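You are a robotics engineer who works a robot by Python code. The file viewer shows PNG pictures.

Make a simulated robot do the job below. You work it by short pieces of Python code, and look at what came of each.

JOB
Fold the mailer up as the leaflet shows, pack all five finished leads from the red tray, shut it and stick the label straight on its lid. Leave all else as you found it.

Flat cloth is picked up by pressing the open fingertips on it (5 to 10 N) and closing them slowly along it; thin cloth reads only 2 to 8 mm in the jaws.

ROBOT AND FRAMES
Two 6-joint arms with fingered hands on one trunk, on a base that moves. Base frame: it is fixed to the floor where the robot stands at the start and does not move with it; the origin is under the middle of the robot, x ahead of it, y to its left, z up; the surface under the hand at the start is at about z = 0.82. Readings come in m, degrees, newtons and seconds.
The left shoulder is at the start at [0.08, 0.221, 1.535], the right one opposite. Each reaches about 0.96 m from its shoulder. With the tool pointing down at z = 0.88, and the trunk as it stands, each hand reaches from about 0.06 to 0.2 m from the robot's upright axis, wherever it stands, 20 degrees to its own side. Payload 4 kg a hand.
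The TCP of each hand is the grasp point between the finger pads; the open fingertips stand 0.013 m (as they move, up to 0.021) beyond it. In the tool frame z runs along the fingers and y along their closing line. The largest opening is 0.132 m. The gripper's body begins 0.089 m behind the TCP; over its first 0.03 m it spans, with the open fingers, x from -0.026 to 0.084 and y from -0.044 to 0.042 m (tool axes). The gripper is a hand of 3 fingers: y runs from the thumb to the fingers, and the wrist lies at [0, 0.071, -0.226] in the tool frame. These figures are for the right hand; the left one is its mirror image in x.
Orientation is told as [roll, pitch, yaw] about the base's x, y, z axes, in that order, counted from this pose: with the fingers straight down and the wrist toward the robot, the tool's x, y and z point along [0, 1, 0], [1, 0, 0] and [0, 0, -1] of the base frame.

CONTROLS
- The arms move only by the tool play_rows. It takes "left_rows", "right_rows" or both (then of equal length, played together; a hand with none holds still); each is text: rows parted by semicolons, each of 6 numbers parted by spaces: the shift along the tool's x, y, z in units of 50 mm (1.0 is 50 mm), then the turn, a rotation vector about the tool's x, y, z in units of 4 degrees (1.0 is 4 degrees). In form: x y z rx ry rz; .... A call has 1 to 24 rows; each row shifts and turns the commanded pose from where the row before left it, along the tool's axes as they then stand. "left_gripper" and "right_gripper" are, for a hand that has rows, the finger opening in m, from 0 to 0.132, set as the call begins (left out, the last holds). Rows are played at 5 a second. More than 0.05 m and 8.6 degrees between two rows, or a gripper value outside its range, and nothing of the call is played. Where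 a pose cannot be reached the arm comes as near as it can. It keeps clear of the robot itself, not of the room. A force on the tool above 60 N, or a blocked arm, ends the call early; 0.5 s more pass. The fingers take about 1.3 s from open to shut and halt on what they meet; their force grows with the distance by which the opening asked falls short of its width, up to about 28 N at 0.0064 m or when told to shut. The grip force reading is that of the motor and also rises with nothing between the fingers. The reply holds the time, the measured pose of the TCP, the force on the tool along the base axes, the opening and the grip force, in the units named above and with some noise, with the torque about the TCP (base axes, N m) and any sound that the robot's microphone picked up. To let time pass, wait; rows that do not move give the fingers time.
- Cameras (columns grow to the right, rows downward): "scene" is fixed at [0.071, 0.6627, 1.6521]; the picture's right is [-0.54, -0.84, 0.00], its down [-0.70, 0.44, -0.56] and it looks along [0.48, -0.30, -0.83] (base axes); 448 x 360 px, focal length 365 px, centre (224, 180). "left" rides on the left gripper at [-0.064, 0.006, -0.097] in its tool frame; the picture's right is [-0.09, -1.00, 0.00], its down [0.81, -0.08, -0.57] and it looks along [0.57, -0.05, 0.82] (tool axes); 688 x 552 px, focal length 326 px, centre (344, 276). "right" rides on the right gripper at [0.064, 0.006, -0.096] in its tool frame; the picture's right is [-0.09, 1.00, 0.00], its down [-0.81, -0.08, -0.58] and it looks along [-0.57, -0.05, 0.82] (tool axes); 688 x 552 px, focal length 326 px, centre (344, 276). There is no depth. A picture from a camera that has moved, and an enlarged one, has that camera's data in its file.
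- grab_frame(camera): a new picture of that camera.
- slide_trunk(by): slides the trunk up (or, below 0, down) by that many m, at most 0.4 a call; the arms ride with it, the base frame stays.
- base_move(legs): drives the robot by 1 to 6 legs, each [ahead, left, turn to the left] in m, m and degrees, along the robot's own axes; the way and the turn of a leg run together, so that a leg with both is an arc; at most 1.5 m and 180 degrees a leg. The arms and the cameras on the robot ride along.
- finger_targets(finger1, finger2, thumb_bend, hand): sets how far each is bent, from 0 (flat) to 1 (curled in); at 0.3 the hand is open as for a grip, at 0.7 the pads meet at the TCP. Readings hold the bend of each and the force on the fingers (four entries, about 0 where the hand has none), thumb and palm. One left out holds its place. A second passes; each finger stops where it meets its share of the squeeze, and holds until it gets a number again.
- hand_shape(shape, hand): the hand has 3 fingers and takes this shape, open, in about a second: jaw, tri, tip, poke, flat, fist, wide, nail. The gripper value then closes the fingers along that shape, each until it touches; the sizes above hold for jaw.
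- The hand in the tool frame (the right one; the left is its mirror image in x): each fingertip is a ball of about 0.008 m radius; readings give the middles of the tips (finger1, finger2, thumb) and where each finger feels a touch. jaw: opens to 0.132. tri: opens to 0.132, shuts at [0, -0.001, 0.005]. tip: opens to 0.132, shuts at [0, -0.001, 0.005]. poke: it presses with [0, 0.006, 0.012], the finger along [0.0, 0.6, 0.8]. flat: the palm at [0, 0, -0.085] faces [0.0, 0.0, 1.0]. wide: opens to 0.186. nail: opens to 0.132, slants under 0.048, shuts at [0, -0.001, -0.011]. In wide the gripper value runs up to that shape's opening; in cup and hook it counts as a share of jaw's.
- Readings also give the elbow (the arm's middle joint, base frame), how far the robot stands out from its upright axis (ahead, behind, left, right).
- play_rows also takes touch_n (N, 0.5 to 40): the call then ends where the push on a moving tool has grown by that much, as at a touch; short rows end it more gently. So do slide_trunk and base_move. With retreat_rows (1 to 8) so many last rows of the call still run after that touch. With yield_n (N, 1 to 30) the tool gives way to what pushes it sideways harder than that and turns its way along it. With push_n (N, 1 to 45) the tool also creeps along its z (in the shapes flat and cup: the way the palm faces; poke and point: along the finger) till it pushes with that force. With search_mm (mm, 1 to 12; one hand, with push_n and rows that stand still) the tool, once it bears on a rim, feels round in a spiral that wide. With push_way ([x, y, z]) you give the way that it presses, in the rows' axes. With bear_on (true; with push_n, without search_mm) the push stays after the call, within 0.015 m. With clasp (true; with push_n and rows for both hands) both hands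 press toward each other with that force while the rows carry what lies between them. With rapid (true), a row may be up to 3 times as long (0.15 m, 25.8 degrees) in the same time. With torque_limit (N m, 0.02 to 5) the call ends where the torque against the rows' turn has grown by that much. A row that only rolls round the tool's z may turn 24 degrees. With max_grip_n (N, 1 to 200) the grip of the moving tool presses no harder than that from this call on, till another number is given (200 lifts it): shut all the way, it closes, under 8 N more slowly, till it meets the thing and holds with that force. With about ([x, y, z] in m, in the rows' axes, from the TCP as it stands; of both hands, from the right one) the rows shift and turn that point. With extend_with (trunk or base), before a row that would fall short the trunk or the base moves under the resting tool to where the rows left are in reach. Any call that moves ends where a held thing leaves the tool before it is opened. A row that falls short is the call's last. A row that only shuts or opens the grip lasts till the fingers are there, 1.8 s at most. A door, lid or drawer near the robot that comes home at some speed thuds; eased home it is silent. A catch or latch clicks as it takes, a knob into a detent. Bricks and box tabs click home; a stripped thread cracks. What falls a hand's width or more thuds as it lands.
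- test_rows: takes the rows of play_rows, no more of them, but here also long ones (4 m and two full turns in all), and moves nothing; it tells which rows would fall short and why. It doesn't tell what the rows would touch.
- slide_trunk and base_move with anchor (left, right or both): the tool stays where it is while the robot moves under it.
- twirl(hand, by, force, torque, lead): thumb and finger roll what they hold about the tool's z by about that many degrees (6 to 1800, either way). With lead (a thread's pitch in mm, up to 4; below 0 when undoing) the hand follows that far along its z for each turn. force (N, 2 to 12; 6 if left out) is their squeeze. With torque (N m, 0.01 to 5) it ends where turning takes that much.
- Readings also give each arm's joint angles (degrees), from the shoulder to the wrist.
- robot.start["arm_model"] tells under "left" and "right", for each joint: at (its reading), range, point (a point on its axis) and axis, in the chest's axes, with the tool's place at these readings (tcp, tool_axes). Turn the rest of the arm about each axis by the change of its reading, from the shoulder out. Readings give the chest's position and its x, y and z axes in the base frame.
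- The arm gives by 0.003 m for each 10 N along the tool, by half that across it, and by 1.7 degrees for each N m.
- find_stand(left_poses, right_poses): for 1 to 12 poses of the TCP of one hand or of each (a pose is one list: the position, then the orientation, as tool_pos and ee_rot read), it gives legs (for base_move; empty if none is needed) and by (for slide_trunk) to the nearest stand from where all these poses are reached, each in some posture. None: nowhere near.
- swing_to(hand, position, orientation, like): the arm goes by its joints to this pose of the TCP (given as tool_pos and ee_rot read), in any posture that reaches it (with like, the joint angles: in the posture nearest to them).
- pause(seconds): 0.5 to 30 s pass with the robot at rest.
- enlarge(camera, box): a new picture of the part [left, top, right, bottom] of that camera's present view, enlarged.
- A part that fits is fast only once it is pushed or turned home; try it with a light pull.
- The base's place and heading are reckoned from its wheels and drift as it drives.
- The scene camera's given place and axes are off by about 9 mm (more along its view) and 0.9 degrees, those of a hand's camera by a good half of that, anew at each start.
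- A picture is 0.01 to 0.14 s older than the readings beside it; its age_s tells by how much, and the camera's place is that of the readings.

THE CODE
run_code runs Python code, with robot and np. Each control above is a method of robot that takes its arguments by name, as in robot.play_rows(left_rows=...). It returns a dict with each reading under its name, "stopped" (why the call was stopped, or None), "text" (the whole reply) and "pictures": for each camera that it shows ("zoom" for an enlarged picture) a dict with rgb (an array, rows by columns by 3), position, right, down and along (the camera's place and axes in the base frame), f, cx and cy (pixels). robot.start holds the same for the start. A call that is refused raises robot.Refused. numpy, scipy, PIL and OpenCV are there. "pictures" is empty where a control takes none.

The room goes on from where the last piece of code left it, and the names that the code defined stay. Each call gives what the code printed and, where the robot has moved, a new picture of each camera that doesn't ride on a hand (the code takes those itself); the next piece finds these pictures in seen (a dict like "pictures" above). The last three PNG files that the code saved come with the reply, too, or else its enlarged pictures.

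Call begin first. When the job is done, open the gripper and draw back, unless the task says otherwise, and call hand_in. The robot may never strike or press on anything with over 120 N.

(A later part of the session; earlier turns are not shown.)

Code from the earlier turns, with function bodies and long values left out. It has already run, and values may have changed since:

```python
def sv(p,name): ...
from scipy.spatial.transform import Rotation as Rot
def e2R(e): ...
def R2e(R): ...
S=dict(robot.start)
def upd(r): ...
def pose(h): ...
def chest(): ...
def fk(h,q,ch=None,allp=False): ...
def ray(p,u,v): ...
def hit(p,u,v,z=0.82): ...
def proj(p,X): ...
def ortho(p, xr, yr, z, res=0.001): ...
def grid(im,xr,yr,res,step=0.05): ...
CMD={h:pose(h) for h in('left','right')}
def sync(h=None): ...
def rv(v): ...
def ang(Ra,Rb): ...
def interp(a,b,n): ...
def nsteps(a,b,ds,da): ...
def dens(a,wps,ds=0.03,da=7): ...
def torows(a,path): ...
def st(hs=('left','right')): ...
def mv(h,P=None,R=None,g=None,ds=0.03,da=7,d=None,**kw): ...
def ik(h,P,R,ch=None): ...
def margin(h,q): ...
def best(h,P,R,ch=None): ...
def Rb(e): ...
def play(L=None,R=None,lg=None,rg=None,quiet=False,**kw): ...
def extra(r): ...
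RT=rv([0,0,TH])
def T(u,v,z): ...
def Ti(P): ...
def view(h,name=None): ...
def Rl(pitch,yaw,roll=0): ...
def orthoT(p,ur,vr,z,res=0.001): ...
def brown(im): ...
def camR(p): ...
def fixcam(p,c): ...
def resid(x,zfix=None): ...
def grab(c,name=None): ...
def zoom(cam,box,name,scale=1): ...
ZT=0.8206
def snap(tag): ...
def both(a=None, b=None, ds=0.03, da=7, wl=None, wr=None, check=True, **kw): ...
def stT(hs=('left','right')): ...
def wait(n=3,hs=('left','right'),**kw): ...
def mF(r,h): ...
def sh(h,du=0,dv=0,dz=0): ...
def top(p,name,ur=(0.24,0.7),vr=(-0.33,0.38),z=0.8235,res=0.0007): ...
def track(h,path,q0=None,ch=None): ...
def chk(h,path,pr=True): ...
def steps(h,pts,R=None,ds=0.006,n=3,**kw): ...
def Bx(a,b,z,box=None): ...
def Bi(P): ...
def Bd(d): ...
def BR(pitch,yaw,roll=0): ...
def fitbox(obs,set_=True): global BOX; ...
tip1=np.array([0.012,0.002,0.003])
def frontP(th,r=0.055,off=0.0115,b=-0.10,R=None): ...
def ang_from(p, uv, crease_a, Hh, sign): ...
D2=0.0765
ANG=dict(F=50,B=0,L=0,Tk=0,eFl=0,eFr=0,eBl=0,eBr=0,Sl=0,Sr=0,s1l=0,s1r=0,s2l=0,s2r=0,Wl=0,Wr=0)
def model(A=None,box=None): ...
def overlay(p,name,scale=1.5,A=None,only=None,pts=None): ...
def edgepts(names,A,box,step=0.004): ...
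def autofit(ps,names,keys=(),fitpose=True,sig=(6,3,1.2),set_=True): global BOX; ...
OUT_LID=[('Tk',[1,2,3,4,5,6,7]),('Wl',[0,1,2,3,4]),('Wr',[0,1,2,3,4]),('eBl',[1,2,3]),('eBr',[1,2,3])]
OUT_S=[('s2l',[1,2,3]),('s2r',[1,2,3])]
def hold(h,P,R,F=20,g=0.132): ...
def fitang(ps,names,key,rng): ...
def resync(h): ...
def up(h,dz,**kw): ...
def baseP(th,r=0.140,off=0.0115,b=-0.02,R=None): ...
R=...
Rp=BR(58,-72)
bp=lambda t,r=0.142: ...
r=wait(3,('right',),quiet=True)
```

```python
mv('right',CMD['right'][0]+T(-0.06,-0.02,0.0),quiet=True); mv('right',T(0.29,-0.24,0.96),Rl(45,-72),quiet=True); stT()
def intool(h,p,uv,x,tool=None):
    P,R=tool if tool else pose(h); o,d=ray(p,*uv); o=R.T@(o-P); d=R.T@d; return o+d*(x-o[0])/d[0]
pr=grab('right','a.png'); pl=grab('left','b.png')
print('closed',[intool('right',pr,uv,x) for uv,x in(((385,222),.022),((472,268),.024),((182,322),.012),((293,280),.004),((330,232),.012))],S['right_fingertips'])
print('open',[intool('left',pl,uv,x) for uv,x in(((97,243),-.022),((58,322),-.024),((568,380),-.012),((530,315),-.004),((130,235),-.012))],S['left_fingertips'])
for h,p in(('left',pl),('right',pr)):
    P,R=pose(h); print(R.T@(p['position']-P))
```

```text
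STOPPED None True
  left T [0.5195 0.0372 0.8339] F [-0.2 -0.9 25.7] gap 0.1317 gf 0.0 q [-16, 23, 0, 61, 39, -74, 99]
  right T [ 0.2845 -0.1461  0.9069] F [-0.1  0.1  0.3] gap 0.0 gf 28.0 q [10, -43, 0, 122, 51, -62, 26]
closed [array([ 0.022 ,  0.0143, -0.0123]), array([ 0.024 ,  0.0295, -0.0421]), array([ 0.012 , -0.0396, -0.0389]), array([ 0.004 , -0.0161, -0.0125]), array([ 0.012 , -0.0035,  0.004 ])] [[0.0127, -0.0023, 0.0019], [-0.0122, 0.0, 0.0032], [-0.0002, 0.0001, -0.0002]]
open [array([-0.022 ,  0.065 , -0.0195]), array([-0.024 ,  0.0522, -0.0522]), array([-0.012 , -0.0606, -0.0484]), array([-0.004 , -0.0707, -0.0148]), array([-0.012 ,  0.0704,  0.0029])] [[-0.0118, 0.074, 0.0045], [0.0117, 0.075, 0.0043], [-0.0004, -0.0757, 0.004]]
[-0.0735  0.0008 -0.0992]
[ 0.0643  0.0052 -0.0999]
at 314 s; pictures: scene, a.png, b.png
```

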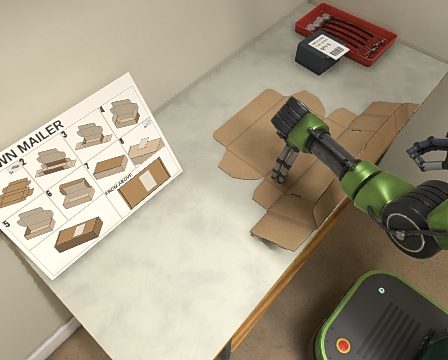

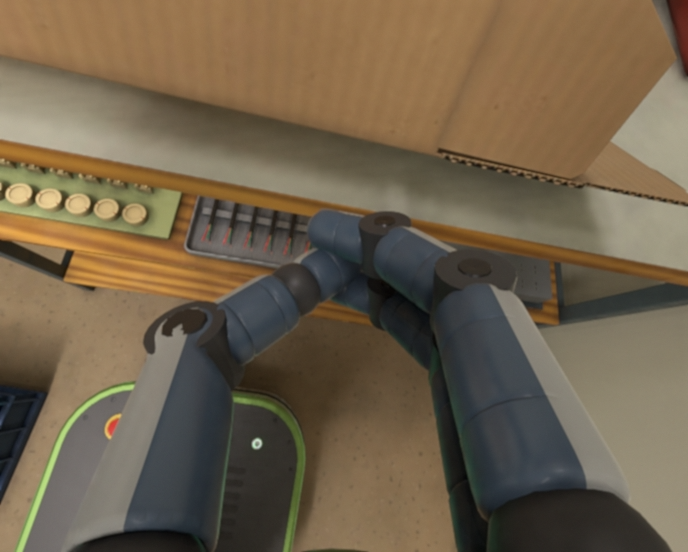

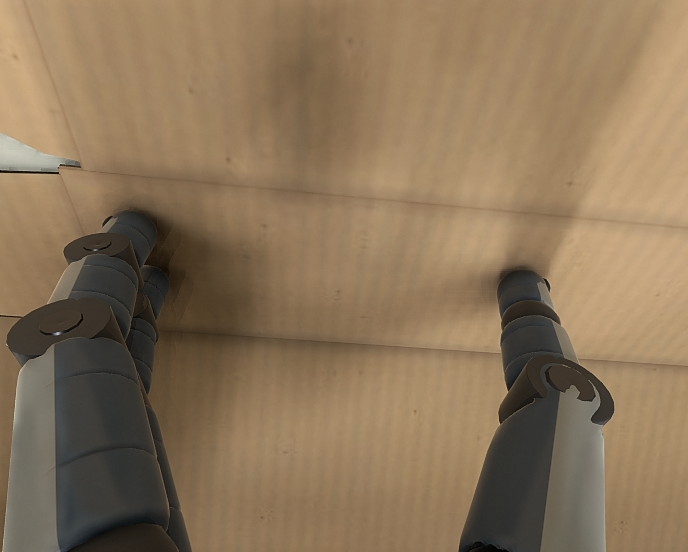

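```python
_play2=play
def play(L=None,R=None,lg=None,rg=None,quiet=False,**kw):
    r=_play2(L,R,lg,rg,quiet,**kw)
    if quiet and r.get('short'): extra(r)
    if quiet:
        for l in r['text'].split('\n'):
            if any(w in l.lower() for w in('sound','heard','click','thud','crack','micro')): print('  ##',l)
    return r
def handsph(h,P,R,g=0.0,arm=True):
    yt=g/2+(0.008 if g>0.002 else 0.002); k=yt/0.074; out=[]
    def seg(n,a,b,ra,rb,m):
        for t in np.linspace(0,1,m): out.append((n,np.array(a)*(1-t)+np.array(b)*t,ra*(1-t)+rb*t))
    for x in(-.012,.012):
        mcp=(x,.027,-.097); pip=(x,.0295+.0255*k,-.042-.008*k*k); dip=(x,.016+.052*k,-.0123-.006*k); tip=(x,yt,.0045)
        seg('fprox',mcp,pip,.012,.012,6); seg('fmid',pip,dip,.011,.01,5); seg('ftip',dip,tip,.009,.0085,4)
    ip=(0,-.040-.018*k,-.039-.009*k*k); seg('tprox',(0,-.025,-.092),ip,.013,.013,6); seg('ttip',ip,(0,-yt-.001*k,.004),.011,.0085,8)
    seg('palm',(0,-.016,-.112),(0,.016,-.112),.03,.03,3)
    s=1 if h=='right' else -1
    seg('cam',(s*.03,0,-.135),(s*.07,.004,-.11),.012,.019,4)
    seg('flange',(0,0,-.14),(0,.071,-.226),.04,.052,5)
    C=np.array([P+R@o[1] for o in out]); rad=[o[2] for o in out]; names=[o[0] for o in out]
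    if arm:
        q,_=best(h,P,R)
        if q is not None:
            pts=fk(h,q,allp=True)[2]; E=[pts[5]*(1-t)+pts[3]*t for t in np.linspace(.15,1,7)]
            C=np.vstack([C,E]); rad+=[.045,.045,.048,.055,.06,.06,.06]; names+=['arm']*7
    return C,np.array(rad),names
def polydist(C,X):
    n=np.cross(X[1]-X[0],X[2]-X[0]); n/=np.linalg.norm(n); h=(C-X[0])@n; Q=C-h[:,None]*n
    ins=np.ones(len(C),bool); de=np.full(len(C),9.)
    for i in range(len(X)):
        a,b=X[i],X[(i+1)%len(X)]; ins&=(np.cross(b-a,Q-a)@n>=0); t=np.clip((C-a)@(b-a)/((b-a)@(b-a)),0,1); de=np.minimum(de,np.linalg.norm(C-a-t[:,None]*(b-a),axis=1))
    return np.where(ins,np.abs(h),de)
def clear(h,P,R,g=0.0,A=None,lim=0.006,skip=()):
    C,rad,names=handsph(h,P,R,g); out=[]
    for n,X in model(A).items():
        if n[0]=='_' or n.startswith('slot') or n in skip: continue
        d=polydist(C,X)-rad-0.0015
        for nm in set(names):
            m=min(d[i] for i in range(len(d)) if names[i]==nm)
            if m<lim: out.append((round(m*1000),n,nm))
    Ct=C@RT; d=np.where(Ct[:,0]+rad>0.353-0.038*Ct[:,1],Ct[:,2]-rad-ZT,9); i=np.argmin(d)
    if d[i]<lim: out.append((round(d[i]*1000),'table',names[i]))
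    return sorted(out)
def AA(**k): A=dict(ANG); A.update(k); return A
up('left',0.10); stT(['left'])
mv('left',Bx(0.02,0.04,0.125),BR(0,90),quiet=True); 
pz=zoom('scene',[180,60,448,290],None); overlay(pz,'a.png',2)
```

```text
left T [0.5173 0.0383 0.9323] F [ 0.8 -0.5  0.3] gap 0.1317 gf 0.1 q [-16, 21, 0, 81, 38, -89, 110]
at 319 s; pictures: scene, a.png
```

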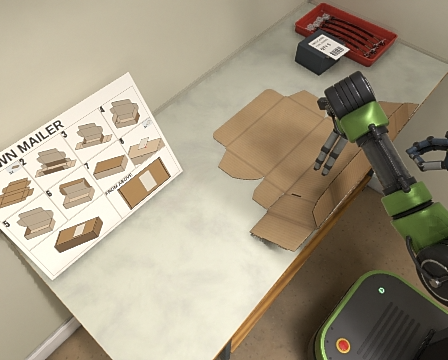

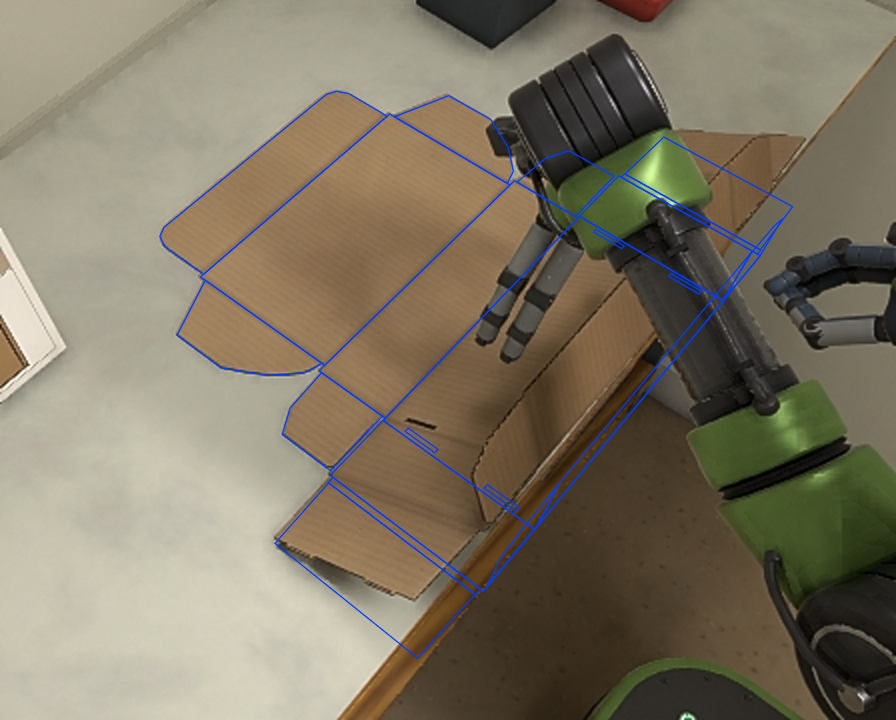

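```python
play(L=dens(CMD['left'],[(Bx(0.022,0.04,0.06),BR(0,90)),(Bx(0.012,0.04,0.035),BR(0,90)),(Bx(0.008,0.04,0.022),BR(0,90))],0.006),quiet=True,touch_n=8); stT(['left'])
pz=zoom('scene',[180,40,448,290],None); ANG['B']=28; autofit([pz],OUT_LID+OUT_S,keys=('B',)); overlay(pz,'a.png',2)
```

```text
left T [0.4107 0.0145 0.8444] F [0.3 0.6 0.7] gap 0.1316 gf 0.0 q [-23, 6, 0, 87, 37, -77, 110]
fit [ 0.4037 -0.0272  1.4738] {'B': np.float64(20.8)} 10.32
at 324 s; pictures: scene, a.png
```

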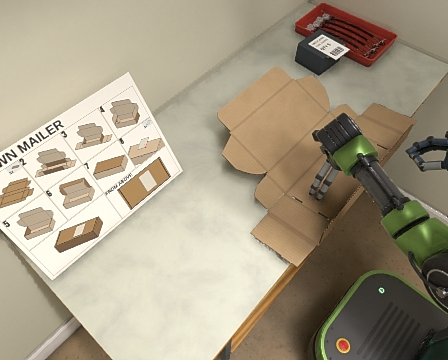

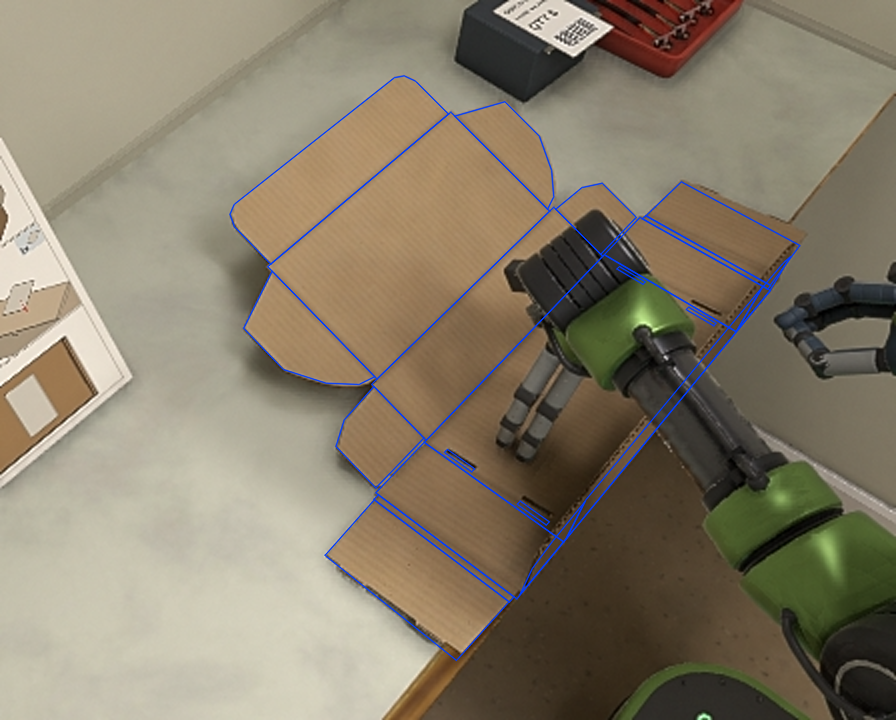

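```python
def lidpose(th,r=0.25,b=-0.122,nn=-0.0105,beta=55,gam=20,thR=None,g=0.04,s=-1):
    t=np.radians(th); er=np.array([np.cos(t),0,np.sin(t)]); n=np.array([-np.sin(t),0,np.cos(t)])
    X=Bx(D2,0,0.0015)+Bd(r*er+nn*n+[0,b,0])
    t=np.radians(th if thR is None else thR); er=np.array([np.cos(t),0,np.sin(t)]); n=np.array([-np.sin(t),0,np.cos(t)])
    be=np.radians(beta); ga=np.radians(gam); eb=np.array([0,-s,0.])*np.cos(ga)+er*np.sin(ga)
    z=np.cos(be)*eb-np.sin(be)*n; y=-(np.sin(be)*eb+np.cos(be)*n); R=np.stack([Bd(np.cross(y,z)),Bd(y),Bd(z)],1)
    return X-R@np.array([0,g/2+.008,.0045]),R
cp,cR=chest()
for dz in(-0.06,-0.10,-0.14):
    ch=(cp+[0,0,dz],cR); print(dz,'left',best('left',Bx(0.0,0.04,0.013),BR(0,90),ch)[0].round())
    for th,thR,gam in((27,27,25),(50,50,20),(75,70,10),(100,85,0),(120,100,-10),(140,110,-20)):
        P,R=lidpose(th,thR=thR,gam=gam); q,m=best('right',P,R,ch)
        print('  ',th,None if q is None else q.round(),round(m),clear('right',P,R,0.04,AA(B=th),lim=0.008) if dz==-0.10 else '')
```

```text
-0.06 left [-23.   5.   0.  95.  36. -83. 115.]
   27 [ 10.  31.   0.  55.  89. -72.  62.] 43 
   50 [ 13.  16.   0.  82.  93. -79.  52.] 36 
   75 [ 17.   3.   0. 103.  94. -90.  38.] 25 
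   100 [  24.  -12.    0.  118.   91. -101.   20.] 14 
   120 [  34.  -25.    0.  121.   84. -108.   -9.] 7 
   140 [  47.  -34.    0.  116.   72. -114.  -39.] 1 
-0.1 left [-23.   6.   0. 101.  36. -88. 119.]
   27 [ 10.  30.   0.  63.  86. -73.  70.] 42 [(-11, 'Tk', 'fmid'), (-10, 'Tk', 'ftip'), (-1, 'L', 'fmid'), (0, 'L', 'ftip'), (6, 'Wr', 'fmid')]
   50 [ 13.  17.   0.  88.  92. -79.  58.] 36 [(-11, 'Tk', 'fmid'), (-10, 'Tk', 'ftip'), (0, 'L', 'fmid'), (1, 'L', 'ftip'), (6, 'Wr', 'fmid')]
   75 [ 17.   4.   0. 109.  94. -89.  45.] 26 [(-11, 'Tk', 'fmid'), (-10, 'Tk', 'ftip'), (3, 'L', 'fmid'), (4, 'L', 'ftip')]
   100 [  24.  -11.    0.  123.   93. -100.   27.] 15 [(-10, 'Tk', 'ftip'), (-9, 'Tk', 'fmid')]
   120 [  34.  -25.    0.  127.   87. -109.   -2.] 6 [(-11, 'Tk', 'fmid'), (-10, 'Tk', 'ftip'), (7, 'Tk', 'fprox')]
   140 [  47.  -35.    0.  123.   75. -116.  -33.] -1 [(-10, 'Tk', 'fmid'), (-10, 'Tk', 'ftip'), (4, 'Tk', 'fprox')]
-0.14 left [-23.   7.   0. 106.  36. -94. 123.]
   27 [ 10.  30.   0.  70.  84. -73.  77.] 42 
   50 [ 13.  18.   0.  93.  91. -79.  65.] 36 
   75 [ 17.   6.   0. 113.  94. -89.  51.] 26 
   100 [  24.   -9.    0.  128.   94. -100.   35.] 15 
   120 [  34.  -24.    0.  133.   89. -109.    6.] 6 
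   140 [  47.  -35.    0.  130.   78. -117.  -26.] -2
at 324 s; pictures: none, as the robot has not moved
```

```python
r=upd(robot.slide_trunk(by=-0.07,anchor='left')); extra(r); sync()
mv('left',Bx(0.002,0.03,0.02),BR(0,90),quiet=True,ds=0.004)
hold_=lambda h,F:(mv(h,d=[0,0,-0.016],ds=0.002,touch_n=4,quiet=True),wait(7,(h,),quiet=True,push_n=F,bear_on=True),sync(h),stT([h]))
hold_('left',24)
pz=zoom('scene',[180,40,448,290],None); autofit([pz],OUT_LID+OUT_S,keys=('B','L')); overlay(pz,'a.png',2)
P,R=lidpose(ANG['B'],b=-0.175,nn=-0.022,beta=57,gam=22)
print(clear('right',P,R,0.04,lim=0.012),Ti(P))
wps=[(T(0.36,-0.22,1.0),BR(40,-85)),(T(0.55,-0.26,1.02),R),(P+T(0,-0.02,0.03),R),(P,R)]
path=dens(CMD['right'],wps); chk('right',path); print([clear('right',*p,0.04,lim=0.01) for p in path])
```

```text
STOPPED stopped in row 5 (left hand): the force on the tool changed by as much as was asked; the commanded pose now lies on the row's line, as far along as the tool got False
  left T [0.4053 0.0016 0.8339] F [-1.1  1.  23. ] gap 0.132 gf 0.0 q [-25, 6, 0, 95, 36, -83, 117]
fit [ 0.4026 -0.0254  1.7263] {'B': np.float64(28.2), 'L': np.float64(-0.5)} 10.12
[(1, 'Tk', 'ttip')] [ 0.7124 -0.1716  0.9412]
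right min margin 6.6 end q [ 15.  36.   0.  48.  86. -78.  59.]
[[(9, 'F', 'ftip'), (9, 'eFr', 'ftip')], [(0, 'eFr', 'ftip'), (3, 'F', 'ftip')], [(6, 'F', 'ttip'), (8, 'eFr', 'ftip')], [], [], [], [], [], [], [], [], [], [], [], [], [], [], [], [], [], [], [], [(1, 'Tk', 'ttip')]]
at 331 s; pictures: scene, a.png
```

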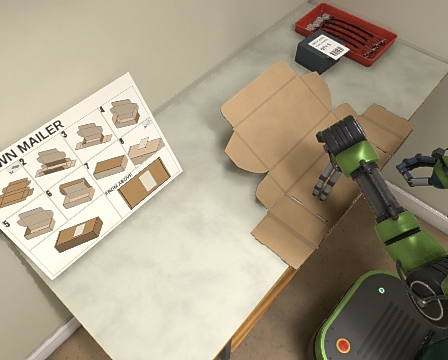

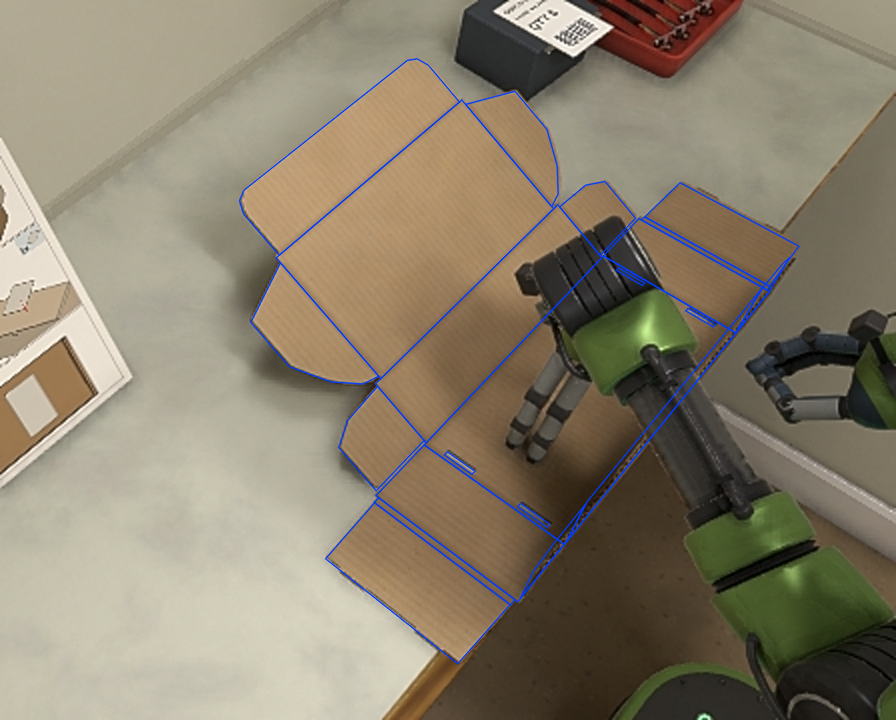

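```python
P,R=lidpose(28,b=-0.17,nn=-0.015,beta=55,gam=22)
wps=[(T(0.285,-0.17,0.93),CMD['right'][1]),(T(0.38,-0.24,1.0),BR(40,-85)),(T(0.58,-0.25,1.0),R),(P+T(0,-0.02,0.0),R),(P,R)]
path=dens(CMD['right'],wps); chk('right',path); print([clear('right',*p,0.04,lim=0.008) for p in path])
r=play(R=path,rg=0.04,quiet=True); stT(['right'])
r=mv('right',*lidpose(28,b=-0.135,nn=-0.015,beta=55,gam=22),ds=0.006,quiet=True); r=wait(3,('right',),quiet=True); print(mF(r,'right'))
pr=grab('right'); overlay(pr,'a.png',1)
```

```text
right min margin 7.5 end q [ 15.  35.   0.  48.  88. -80.  59.]
[[], [], [], [], [], [], [], [], [], [], [], [], [], [], [], [], [], [], [], [], [], [], []]
  STOPPED None True
  >> left_still pressing with: 24
  >> left_touch: [[-0.0102, 0.0783, 0.0115], [0.0124, 0.0764, 0.0106], [0.0001, -0.0762, 0.0101]]
  >> right hand out of reach, approached as far as the arm can: row 1 (row 1: the arm would meet the robot's body; short by 0.023 m and 0.0 degrees)
  right T [ 0.2859 -0.1452  0.8378] F [0.2 0.8 0.6] gap 0.0367 gf 0.0 q [10, -43, 0, 122, 51, -62, 25]
  STOPPED None True
  >> left_still pressing with: 24
  >> left_touch: [[-0.0108, 0.0755, 0.0114], [0.0127, 0.0758, 0.0106], [0.0003, -0.0754, 0.0099]]
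  >> right hand out of reach, approached as far as the arm can: row 1 (row 1: the arm would meet the robot's body; short by 0.004 m and 0.0 degrees)
[ 0.07  0.1  -0.2 ]
at 334 s; pictures: scene, a.png
```

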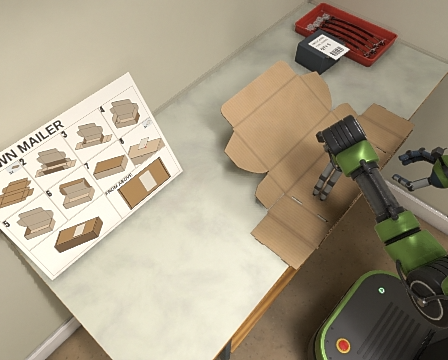

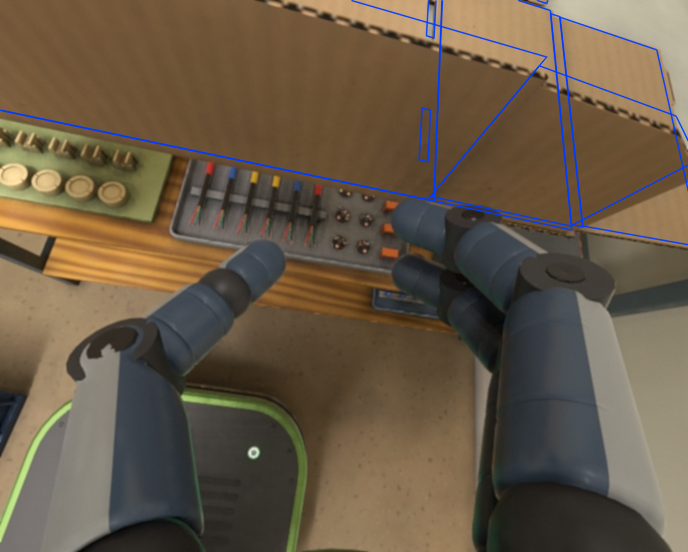

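```python
class Halt(Exception): pass
_play3=play
def play(L=None,R=None,lg=None,rg=None,quiet=True,soft=False,**kw):
    r=_play3(L,R,lg,rg,quiet,**kw)
    if not soft and (r.get('short') or (r['stopped'] and 'touch_n' not in kw and 'left the tool' not in r['stopped'])):
        stT(); raise Halt(str(r['stopped']))
    return r
def test(h,path):
    out=[]; a=CMD[h]
    r=robot.test_rows(**{h+'_rows':torows(a,path[:24])}); print(r['text'][:900])
R1=BR(30,-75)
wps=[(T(0.285,-0.11,0.85),BR(42,-70)),(T(0.29,-0.11,0.93),R1),(T(0.40,-0.20,1.0),BR(35,-85))]
test('right',dens(CMD['right'],wps))
print([clear('right',*p,0.04,lim=0.008) for p in dens(CMD['right'],wps)])
```

```text
every row is in reach
right fingertips at the last pose, as now bent (base frame): [[0.46, -0.113, 1.005], [0.442, -0.12, 0.992], [0.43, -0.063, 0.997]]
[[], [], [], [], [], [], [], [], [], [], []]
at 334 s; pictures: scene
```

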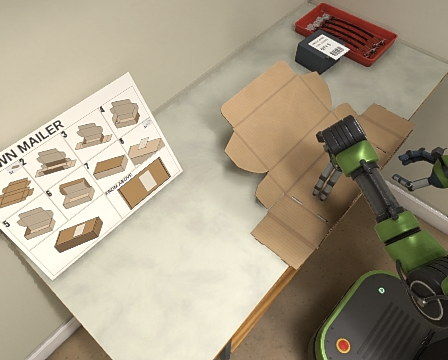

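```python
play(R=dens(CMD['right'],wps))
P,R=lidpose(28,b=-0.17,nn=-0.015,beta=55,gam=22)
wps=[(T(0.58,-0.25,1.0),R),(P+T(0,-0.02,0.0),R),(P,R)]
path=dens(CMD['right'],wps); chk('right',path); assert not any(clear('right',*p,0.04,lim=0.004) for p in path)
r=play(R=path,rg=0.04); stT(['right'])
r=mv('right',*lidpose(28,b=-0.135,nn=-0.015,beta=55,gam=22),ds=0.006); r=wait(3,('right',)); print(mF(r,'right'))
pr=grab('right'); overlay(pr,'a.png',1)
```

```text
right min margin 11.3 end q [ 15.  35.   0.  49.  87. -80.  59.]
  right T [ 0.7085 -0.1686  0.949 ] F [-0.1 -0.3  0. ] gap 0.0396 gf 0.0 q [15, 34, 0, 52, 88, -80, 60]
[-0.07  0.28  0.04]
at 343 s; pictures: scene, a.png
```

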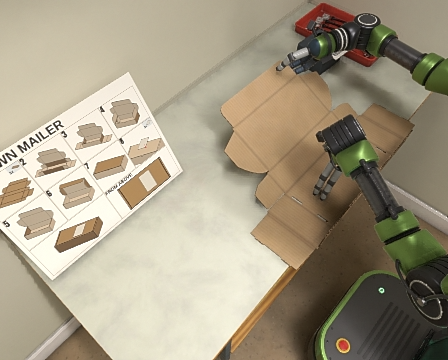

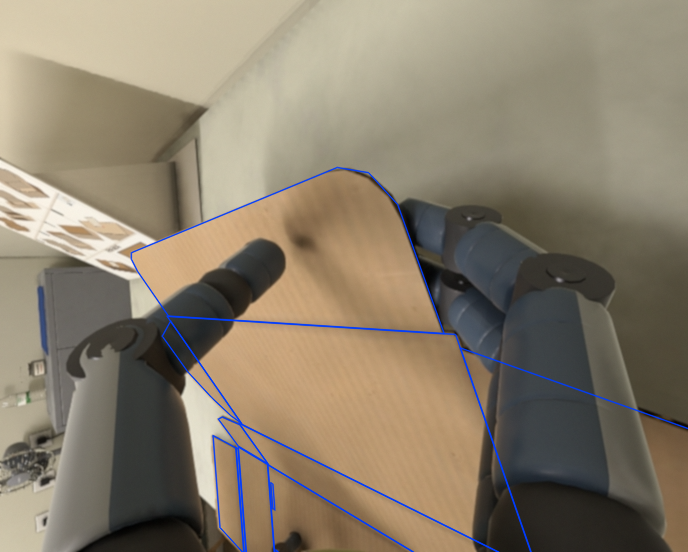

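```python
def lp(th,b=-0.124,nn=-0.015):
    return lidpose(th,b=b,nn=nn,beta=55,gam=np.interp(th,[28,50,75,100,120,145],[22,20,10,5,0,-5]),thR=np.interp(th,[28,50,75,100,120,145],[28,50,72,90,103,115]))
for th in(28,36,48,60,70,78):
    r=mv('right',*lp(th),ds=0.008,da=3); r=wait(2,('right',)); print(th,mF(r,'right'),mF(r,'left'))
pr=grab('right'); pz=zoom('scene',[180,20,448,290],None); ANG['B']=68; ANG['L']=12
autofit([pz],OUT_LID+OUT_S,keys=('B','L','Tk')); overlay(pz,'a.png',2)
```

```text
28 [ 0.79 -3.09 -0.06] [-3.08  2.31 24.65]
36 [ 0.5  -2.99 -0.69] [-2.73  2.23 24.63]
48 [ 0.92 -1.93 -0.71] [-3.12  2.68 24.58]
60 [ 1.64 -0.13 -0.48] [-2.55  1.8  25.2 ]
70 [ 0.96 -0.67 -1.05] [-2.54  1.04 24.79]
78 [ 1.02 -0.77 -0.69] [-2.13  0.88 24.36]
fit [ 0.4012 -0.0267  1.3602] {'B': np.float64(71.1), 'L': np.float64(9.7), 'Tk': np.float64(-1.9)} 12.55
at 357 s; pictures: scene, a.png
```

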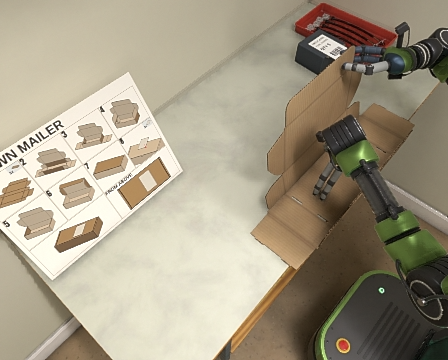

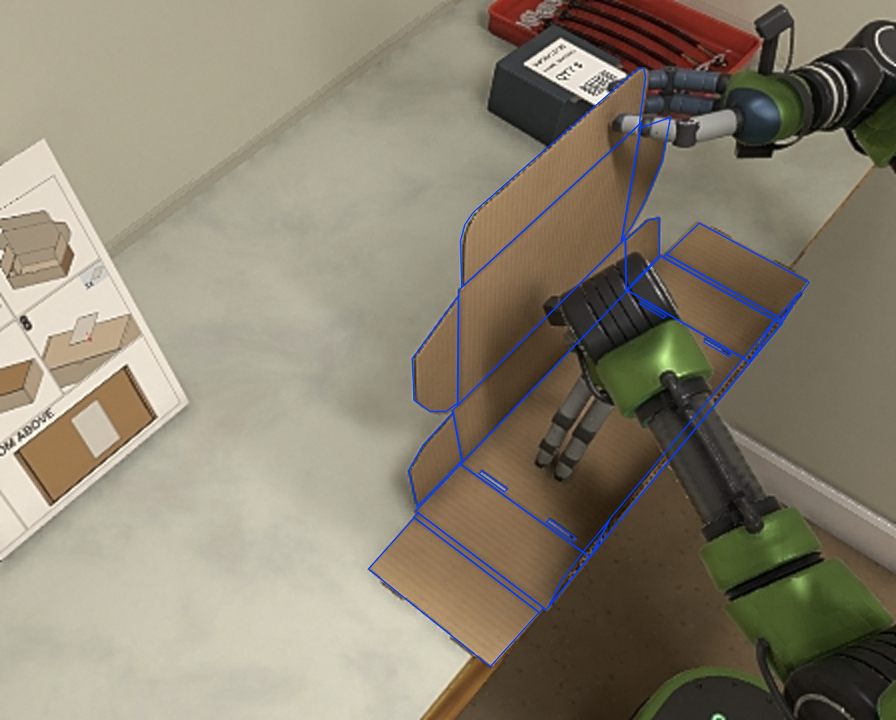

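```python
play(R=dens(CMD['right'],[lp(t,b=-0.127) for t in(68,58,48,43)],0.008,3)); r=wait(2,('right',)); print(mF(r,'right'))
ANG['Tk']=0
for yaw,a,b,g in((90,0.0,0.258,0.064),(90,0.01,0.262,0.06),(130,0.005,0.262,0.08),(145,0.005,0.266,0.09),(60,0.0,0.262,0.07),(40,0.005,0.264,0.09),(30,0.005,0.266,0.10)):
    P=Bx(a,b,0.014); R=BR(0,yaw); q,m=best('left',P,R)
    print(yaw,a,b,g,q.round(),round(m),[Bi(P+R@[0,s*(g/2+.008),0]).round(3)[:2] for s in(1,-1)],[[c for c in clear('left',P,R,g,AA(B=t,L=10),lim=0.008,skip=('Sl','s1l','s2l')) if c[1]!='table'][:2] for t in(90,110,122,132)])
for t in(100,120,130,140,145): print(t,best('right',*lp(t)))
```

```text
[-0.   -0.09  0.11]
90 0.0 0.258 0.064 [   9.    0.    0.  102.   41. -105.   93.] 10 [array([-0.   ,  0.298]), array([-0.   ,  0.218])] [[], [(4, 'Wl', 'palm'), (6, 'Wl', 'flange')], [(3, 'Wl', 'palm')], []]
90 0.01 0.262 0.06 [   9.    2.    0.  101.   41. -105.   92.] 10 [array([0.01, 0.3 ]), array([0.01 , 0.224])] [[], [(5, 'Wl', 'palm')], [], []]
130 0.005 0.262 0.08 [  7.  -6.   0. 109.  33. -80. 125.] 35 [array([-0.026,  0.299]), array([0.036, 0.225])] [[], [(4, 'eBl', 'tprox'), (6, 'eBl', 'ttip')], [(-5, 'eBl', 'tprox'), (-4, 'eBl', 'ttip')], [(-11, 'eBl', 'ttip'), (-2, 'eBl', 'tprox')]]
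145 0.005 0.266 0.09 [  6.  -8.   0. 111.  26. -72. 139.] 33 [array([-0.038,  0.296]), array([0.048, 0.236])] [[], [(-1, 'eBl', 'tprox'), (1, 'eBl', 'ttip')], [(-2, 'eBl', 'ttip'), (-1, 'eBl', 'tprox')], [(-2, 'eBl', 'ttip'), (5, 'eBl', 'tprox')]]
60 0.0 0.262 0.07 [   7.    5.    0.   96.   38. -122.   69.] -7 [array([0.021, 0.299]), array([-0.022,  0.225])] [[(5, 'Wl', 'cam')], [], [(7, 'Wl', 'palm')], []]
40 0.005 0.264 0.09 [   5.    9.    0.   92.   30. -131.   50.] -16 [array([0.046, 0.298]), array([-0.036,  0.23 ])] [[(-3, 'Wl', 'cam')], [], [], []]
30 0.005 0.266 0.1 [   4.   10.    0.   91.   24. -135.   39.] -20 [array([0.055, 0.295]), array([-0.045,  0.237])] [[(4, 'Wl', 'cam')], [(0, 'Wl', 'cam')], [], []]
100 (array([ 24.2055, -12.6653,   0.    , 114.5425,  96.7732, -98.8206,  14.2751]), np.float64(16.179366560832705))
120 (array([  32.7752,  -23.4748,    0.    ,  115.0075,   93.9549, -108.9226,   -9.6744]), np.float64(6.077406184460898))
130 (array([  38.3458,  -27.2041,    0.    ,  112.2305,   90.594 , -114.4868,  -21.8351]), np.float64(0.5132168304971856))
140 (array([  44.5101,  -29.1663,    0.    ,  107.0385,   85.3468, -119.7883,  -35.4997]), np.float64(-4.788342650553744))
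145 (array([  47.6473,  -29.4106,    0.    ,  103.5593,   81.9951, -122.0404,  -42.8632]), np.float64(-7.040365710621515))
at 362 s; pictures: scene
```

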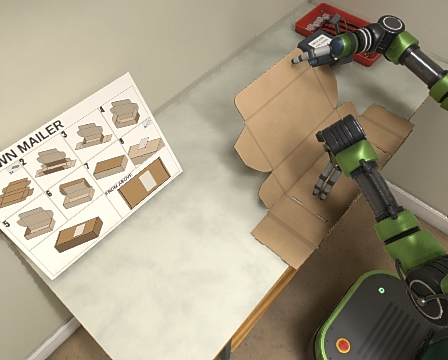

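```python
up('left',0.10)
mv('left',Bx(0.0,0.25,0.11),BR(0,95))
r=upd(robot.base_move(legs=[[-0.09,0,0]],anchor='right')); extra(r); resync('left'); resync('right'); stT(); print(S['robot x, y, heading'])
mv('left',Bx(0.0,0.25,0.11),BR(0,95),g=0.06); wait(3)
pl=grab('left'); pr=grab('right'); pz=zoom('scene',[180,20,448,290],None); ANG['B']=45; ANG['L']=2
autofit([pz],OUT_LID+OUT_S,keys=('B','L')); overlay(pz,'a.png',2); overlay(pl,'b.png',1.5)
def lp(th,b=-0.126):
    return lidpose(th,b=b,nn=np.interp(th,[75,120],[-0.015,-0.011]),beta=np.interp(th,[75,135],[55,25]),gam=np.interp(th,[28,50,75,100,120,145],[22,20,10,5,0,-5]),thR=np.interp(th,[28,50,75,100,120,145],[28,50,72,92,107,125]))
for t in(50,75,100,120,130,140,145): print(t,best('right',*lp(t)),clear('right',*lp(t),0.04,AA(B=t-7,L=10),lim=0.005))
```

```text
left T [0.305  0.2232 0.9284] F [0.2 0.3 0.4] gap 0.1318 gf 0.1 q [7, 2, 0, 117, 44, -113, 109]
  right T [ 0.6642 -0.1289  1.0014] F [ 0.5 -0.8  0. ] gap 0.0397 gf 0.1 q [11, 37, 0, 50, 94, -77, 47]
[-0.1483, -0.0158, 15.5]
fit [ 0.4004 -0.0233  1.1296] {'B': np.float64(44.7), 'L': np.float64(-2.5)} 10.0
50 (array([ 11.2211,  30.9281,   0.    ,  60.6665,  94.6998, -77.3969,  44.2781]), np.float64(37.60313654443745)) [(-10, 'Tk', 'fmid'), (-7, 'Tk', 'ftip'), (-1, 'L', 'fmid'), (2, 'L', 'ftip')]
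75 (array([ 14.4585,  15.2158,   0.    ,  87.5354,  93.9041, -86.7367,  32.5813]), np.float64(28.26329309861437)) [(-9, 'Tk', 'fmid'), (-8, 'Tk', 'ftip'), (3, 'L', 'fmid'), (5, 'L', 'ftip')]
100 (array([  21.2264,    6.3378,    0.    ,   93.523 ,   98.6942, -108.2093,   10.3609]), np.float64(6.790696857328143)) [(-7, 'Tk', 'fmid'), (-6, 'Tk', 'ftip')]
120 (array([  26.3152,    1.1202,    0.    ,   94.6147,   91.211 , -124.1417,  -11.4075]), np.float64(-9.141718843058086)) [(-5, 'Tk', 'fmid'), (-5, 'Tk', 'ftip')]
130 (array([  28.4924,   -0.8132,    0.    ,   93.6482,   83.3683, -129.7887,  -25.3762]), np.float64(-14.788701586278421)) [(-4, 'Tk', 'fmid'), (-4, 'Tk', 'ftip')]
140 (array([  30.753 ,   -3.5396,    0.    ,   92.2847,   74.0682, -130.9741,  -41.3312]), np.float64(-15.974090010126986)) [(-4, 'Tk', 'ftip'), (-3, 'Tk', 'fmid')]
145 (array([  32.0145,   -5.1099,    0.    ,   91.0144,   69.9005, -129.7446,  -49.556 ]), np.float64(-14.744591460122194)) [(-4, 'Tk', 'ftip'), (-3, 'Tk', 'fmid')]
at 374 s; pictures: scene, a.png, b.png
```

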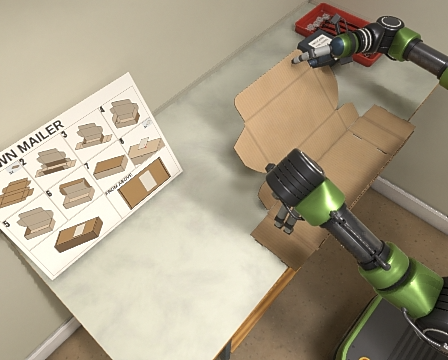

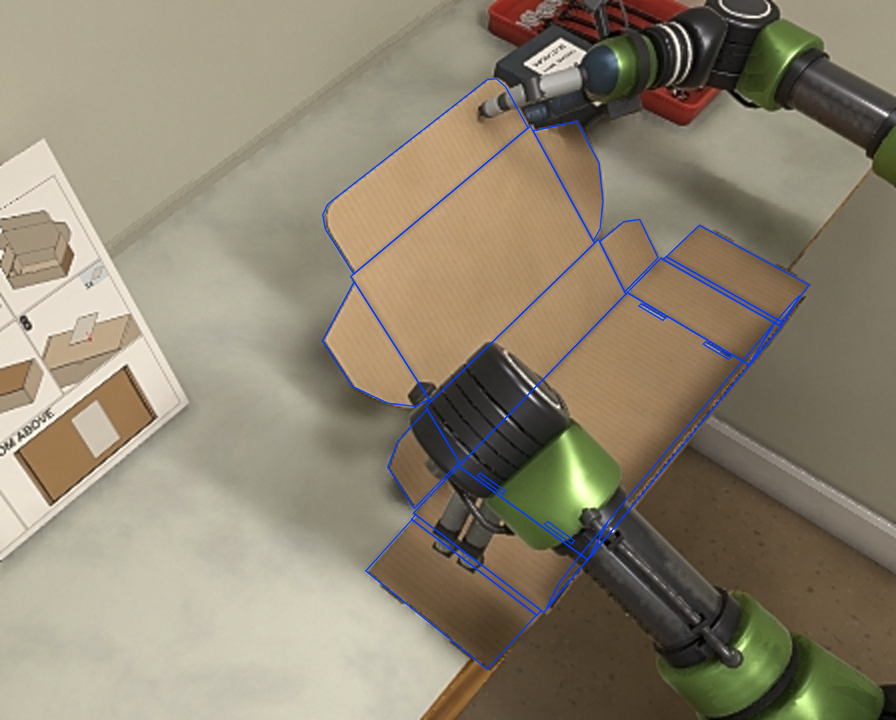

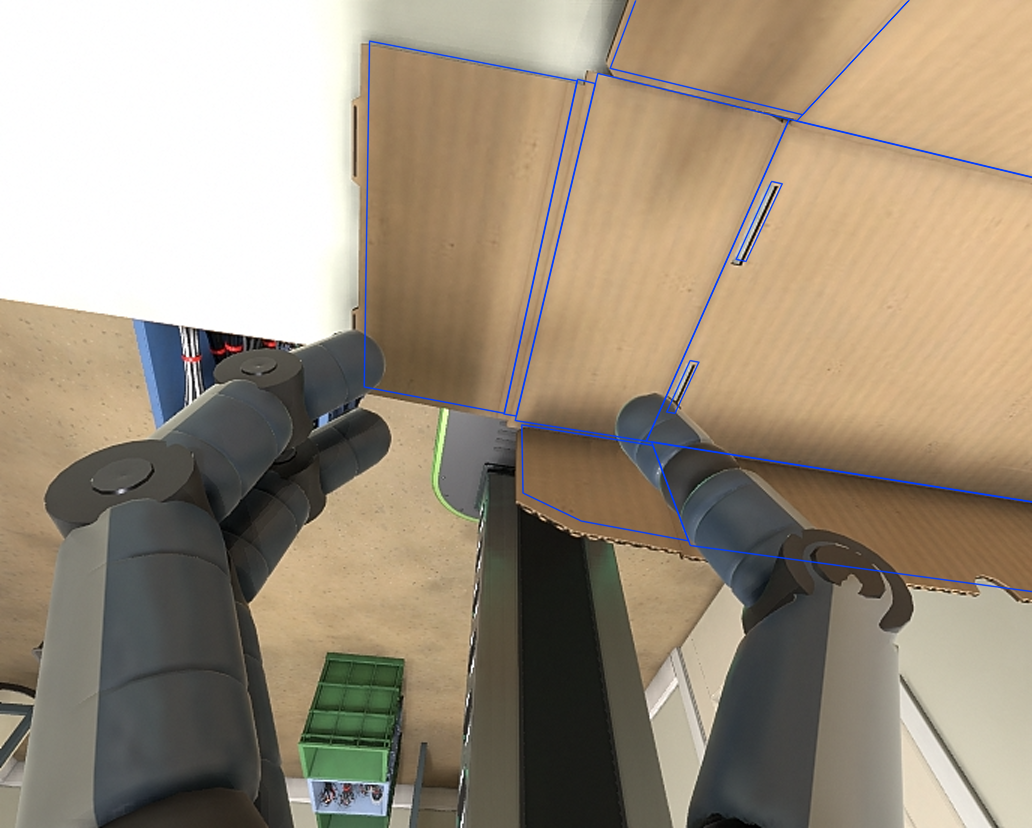

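```python
ANG['F']=96; ANG['L']=0
BOX=np.array([0.4015,-0.0225,1.3])
def lp(th,b=-0.126):
    return lidpose(th,b=b,nn=np.interp(th,[75,120],[-0.015,-0.014]),beta=np.interp(th,[75,135],[55,50]),gam=np.interp(th,[28,50,75,100,120,145],[22,20,10,-5,-18,-28]),thR=np.interp(th,[28,50,75,100,120,145],[28,50,72,92,107,125]))
for t in(50,75,100,120,130,140,145): print(t,best('right',*lp(t))[0].round(),clear('right',*lp(t),0.04,AA(B=t-7,L=10),lim=0.005))
mv('left',Bx(0.002,0.262,0.03),BR(0,93),g=0.06); mv('left',Bx(0.002,0.262,0.023),ds=0.004)
hold_('left',26)
for th in(55,70,80,90,100,110):
    r=mv('right',*lp(th),ds=0.008,da=3); r=wait(2,('right',)); print(th,mF(r,'right'),mF(r,'left'))
pz=zoom('scene',[180,20,448,290],None); ANG['B']=103; ANG['L']=10
autofit([pz],OUT_LID+OUT_S,keys=('B','L'),set_=True); overlay(pz,'a.png',2)
```

```text
50 [ 11.  31.   0.  60.  95. -77.  44.] [(-10, 'Tk', 'fmid'), (-7, 'Tk', 'ftip'), (-1, 'L', 'fmid'), (2, 'L', 'ftip')]
75 [ 14.  15.   0.  87.  94. -87.  32.] [(-9, 'Tk', 'fmid'), (-8, 'Tk', 'ftip'), (3, 'L', 'fmid'), (5, 'L', 'ftip')]
100 [ 19.   1.   0. 105.  88. -98.  13.] [(-8, 'Tk', 'fmid'), (-7, 'Tk', 'ftip')]
120 [  24.  -12.    0.  114.   78. -101.  -11.] [(-6, 'Tk', 'fmid'), (-5, 'Tk', 'ftip')]
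130 [  28.  -18.    0.  113.   75. -100.  -26.] [(-5, 'Tk', 'fmid'), (-4, 'Tk', 'ftip')]
140 [ 31. -22.   0. 110.  73. -98. -42.] [(-4, 'Tk', 'fmid'), (-4, 'Tk', 'ftip')]
145 [ 33. -24.   0. 107.  73. -96. -50.] [(-4, 'Tk', 'fmid'), (-4, 'Tk', 'ftip')]
  STOPPED stopped in row 6 (left hand): the force on the tool changed by as much as was asked; the commanded pose now lies on the row's line, as far along as the tool got False
  left T [0.3981 0.2391 0.8367] F [-5.9 -0.4 27. ] gap 0.06 gf 0.1 q [8, 13, 0, 87, 41, -100, 94]
55 [ 0.81 -0.79 -0.1 ] [-6.55  0.55 25.72]
70 [ 0.8   0.09 -0.49] [-4.87  1.37 26.03]
80 [ 1.51 -0.71 -0.35] [-5.26  1.76 25.9 ]
90 [ 1.16  0.12 -0.64] [-4.95  1.8  26.09]
100 [ 1.13 -0.35 -0.71] [-4.08  1.48 26.38]
110 [ 0.99 -0.39 -0.01] [-3.83  0.77 25.36]
fit [ 0.4058 -0.0229  0.6562] {'B': np.float64(109.2), 'L': np.float64(-3.6)} 9.58
at 395 s; pictures: scene, a.png
```

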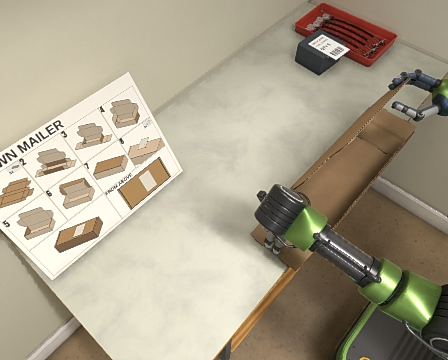

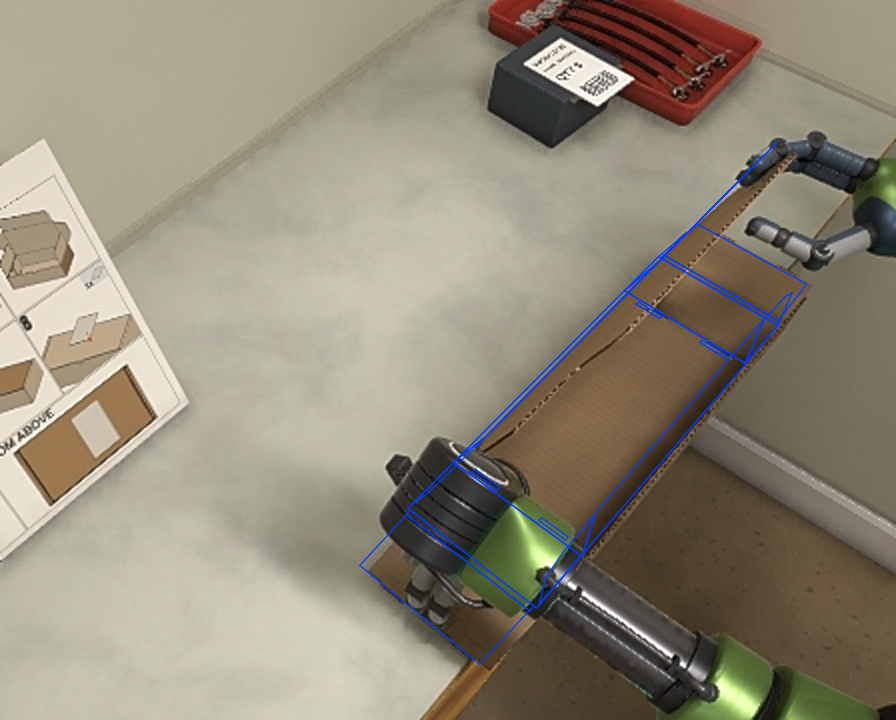

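```python
BOX=np.array([0.4015,-0.0225,1.3])
for th in(118,127):
    r=mv('right',*lp(th),ds=0.008,da=3); r=wait(2,('right',)); print(th,mF(r,'right'),mF(r,'left'))
pz=zoom('scene',[200,40,448,290],None); ANG['B']=121; ANG['L']=10
autofit([pz],OUT_LID,keys=('B','L'),fitpose=False); overlay(pz,'b.png',2)
play(R=dens(CMD['right'],[lp(t) for t in(118,108,98,88,80)],0.008,3)); r=wait(2,('right',)); print(mF(r,'right'))
pz=zoom('scene',[200,20,448,290],None); ANG['B']=84; ANG['L']=0; pr=grab('right')
autofit([pz,pr],OUT_LID,keys=('B','L'),fitpose=False); overlay(pz,'a.png',2); overlay(pr,'c.png',1.5)
```

```text
118 [ 0.74 -0.04 -0.07] [-3.65  0.4  25.43]
127 [1.11 0.38 0.13] [-2.68  0.45 25.9 ]
fit [ 0.4015 -0.0225  1.3   ] {'B': np.float64(108.3), 'L': np.float64(27.1)} 4.24
[-0.54  0.11 -0.22]
fit [ 0.4015 -0.0225  1.3   ] {'B': np.float64(85.0), 'L': np.float64(-5.0)} 9.74
at 407 s; pictures: scene, b.png, a.png, c.png
```

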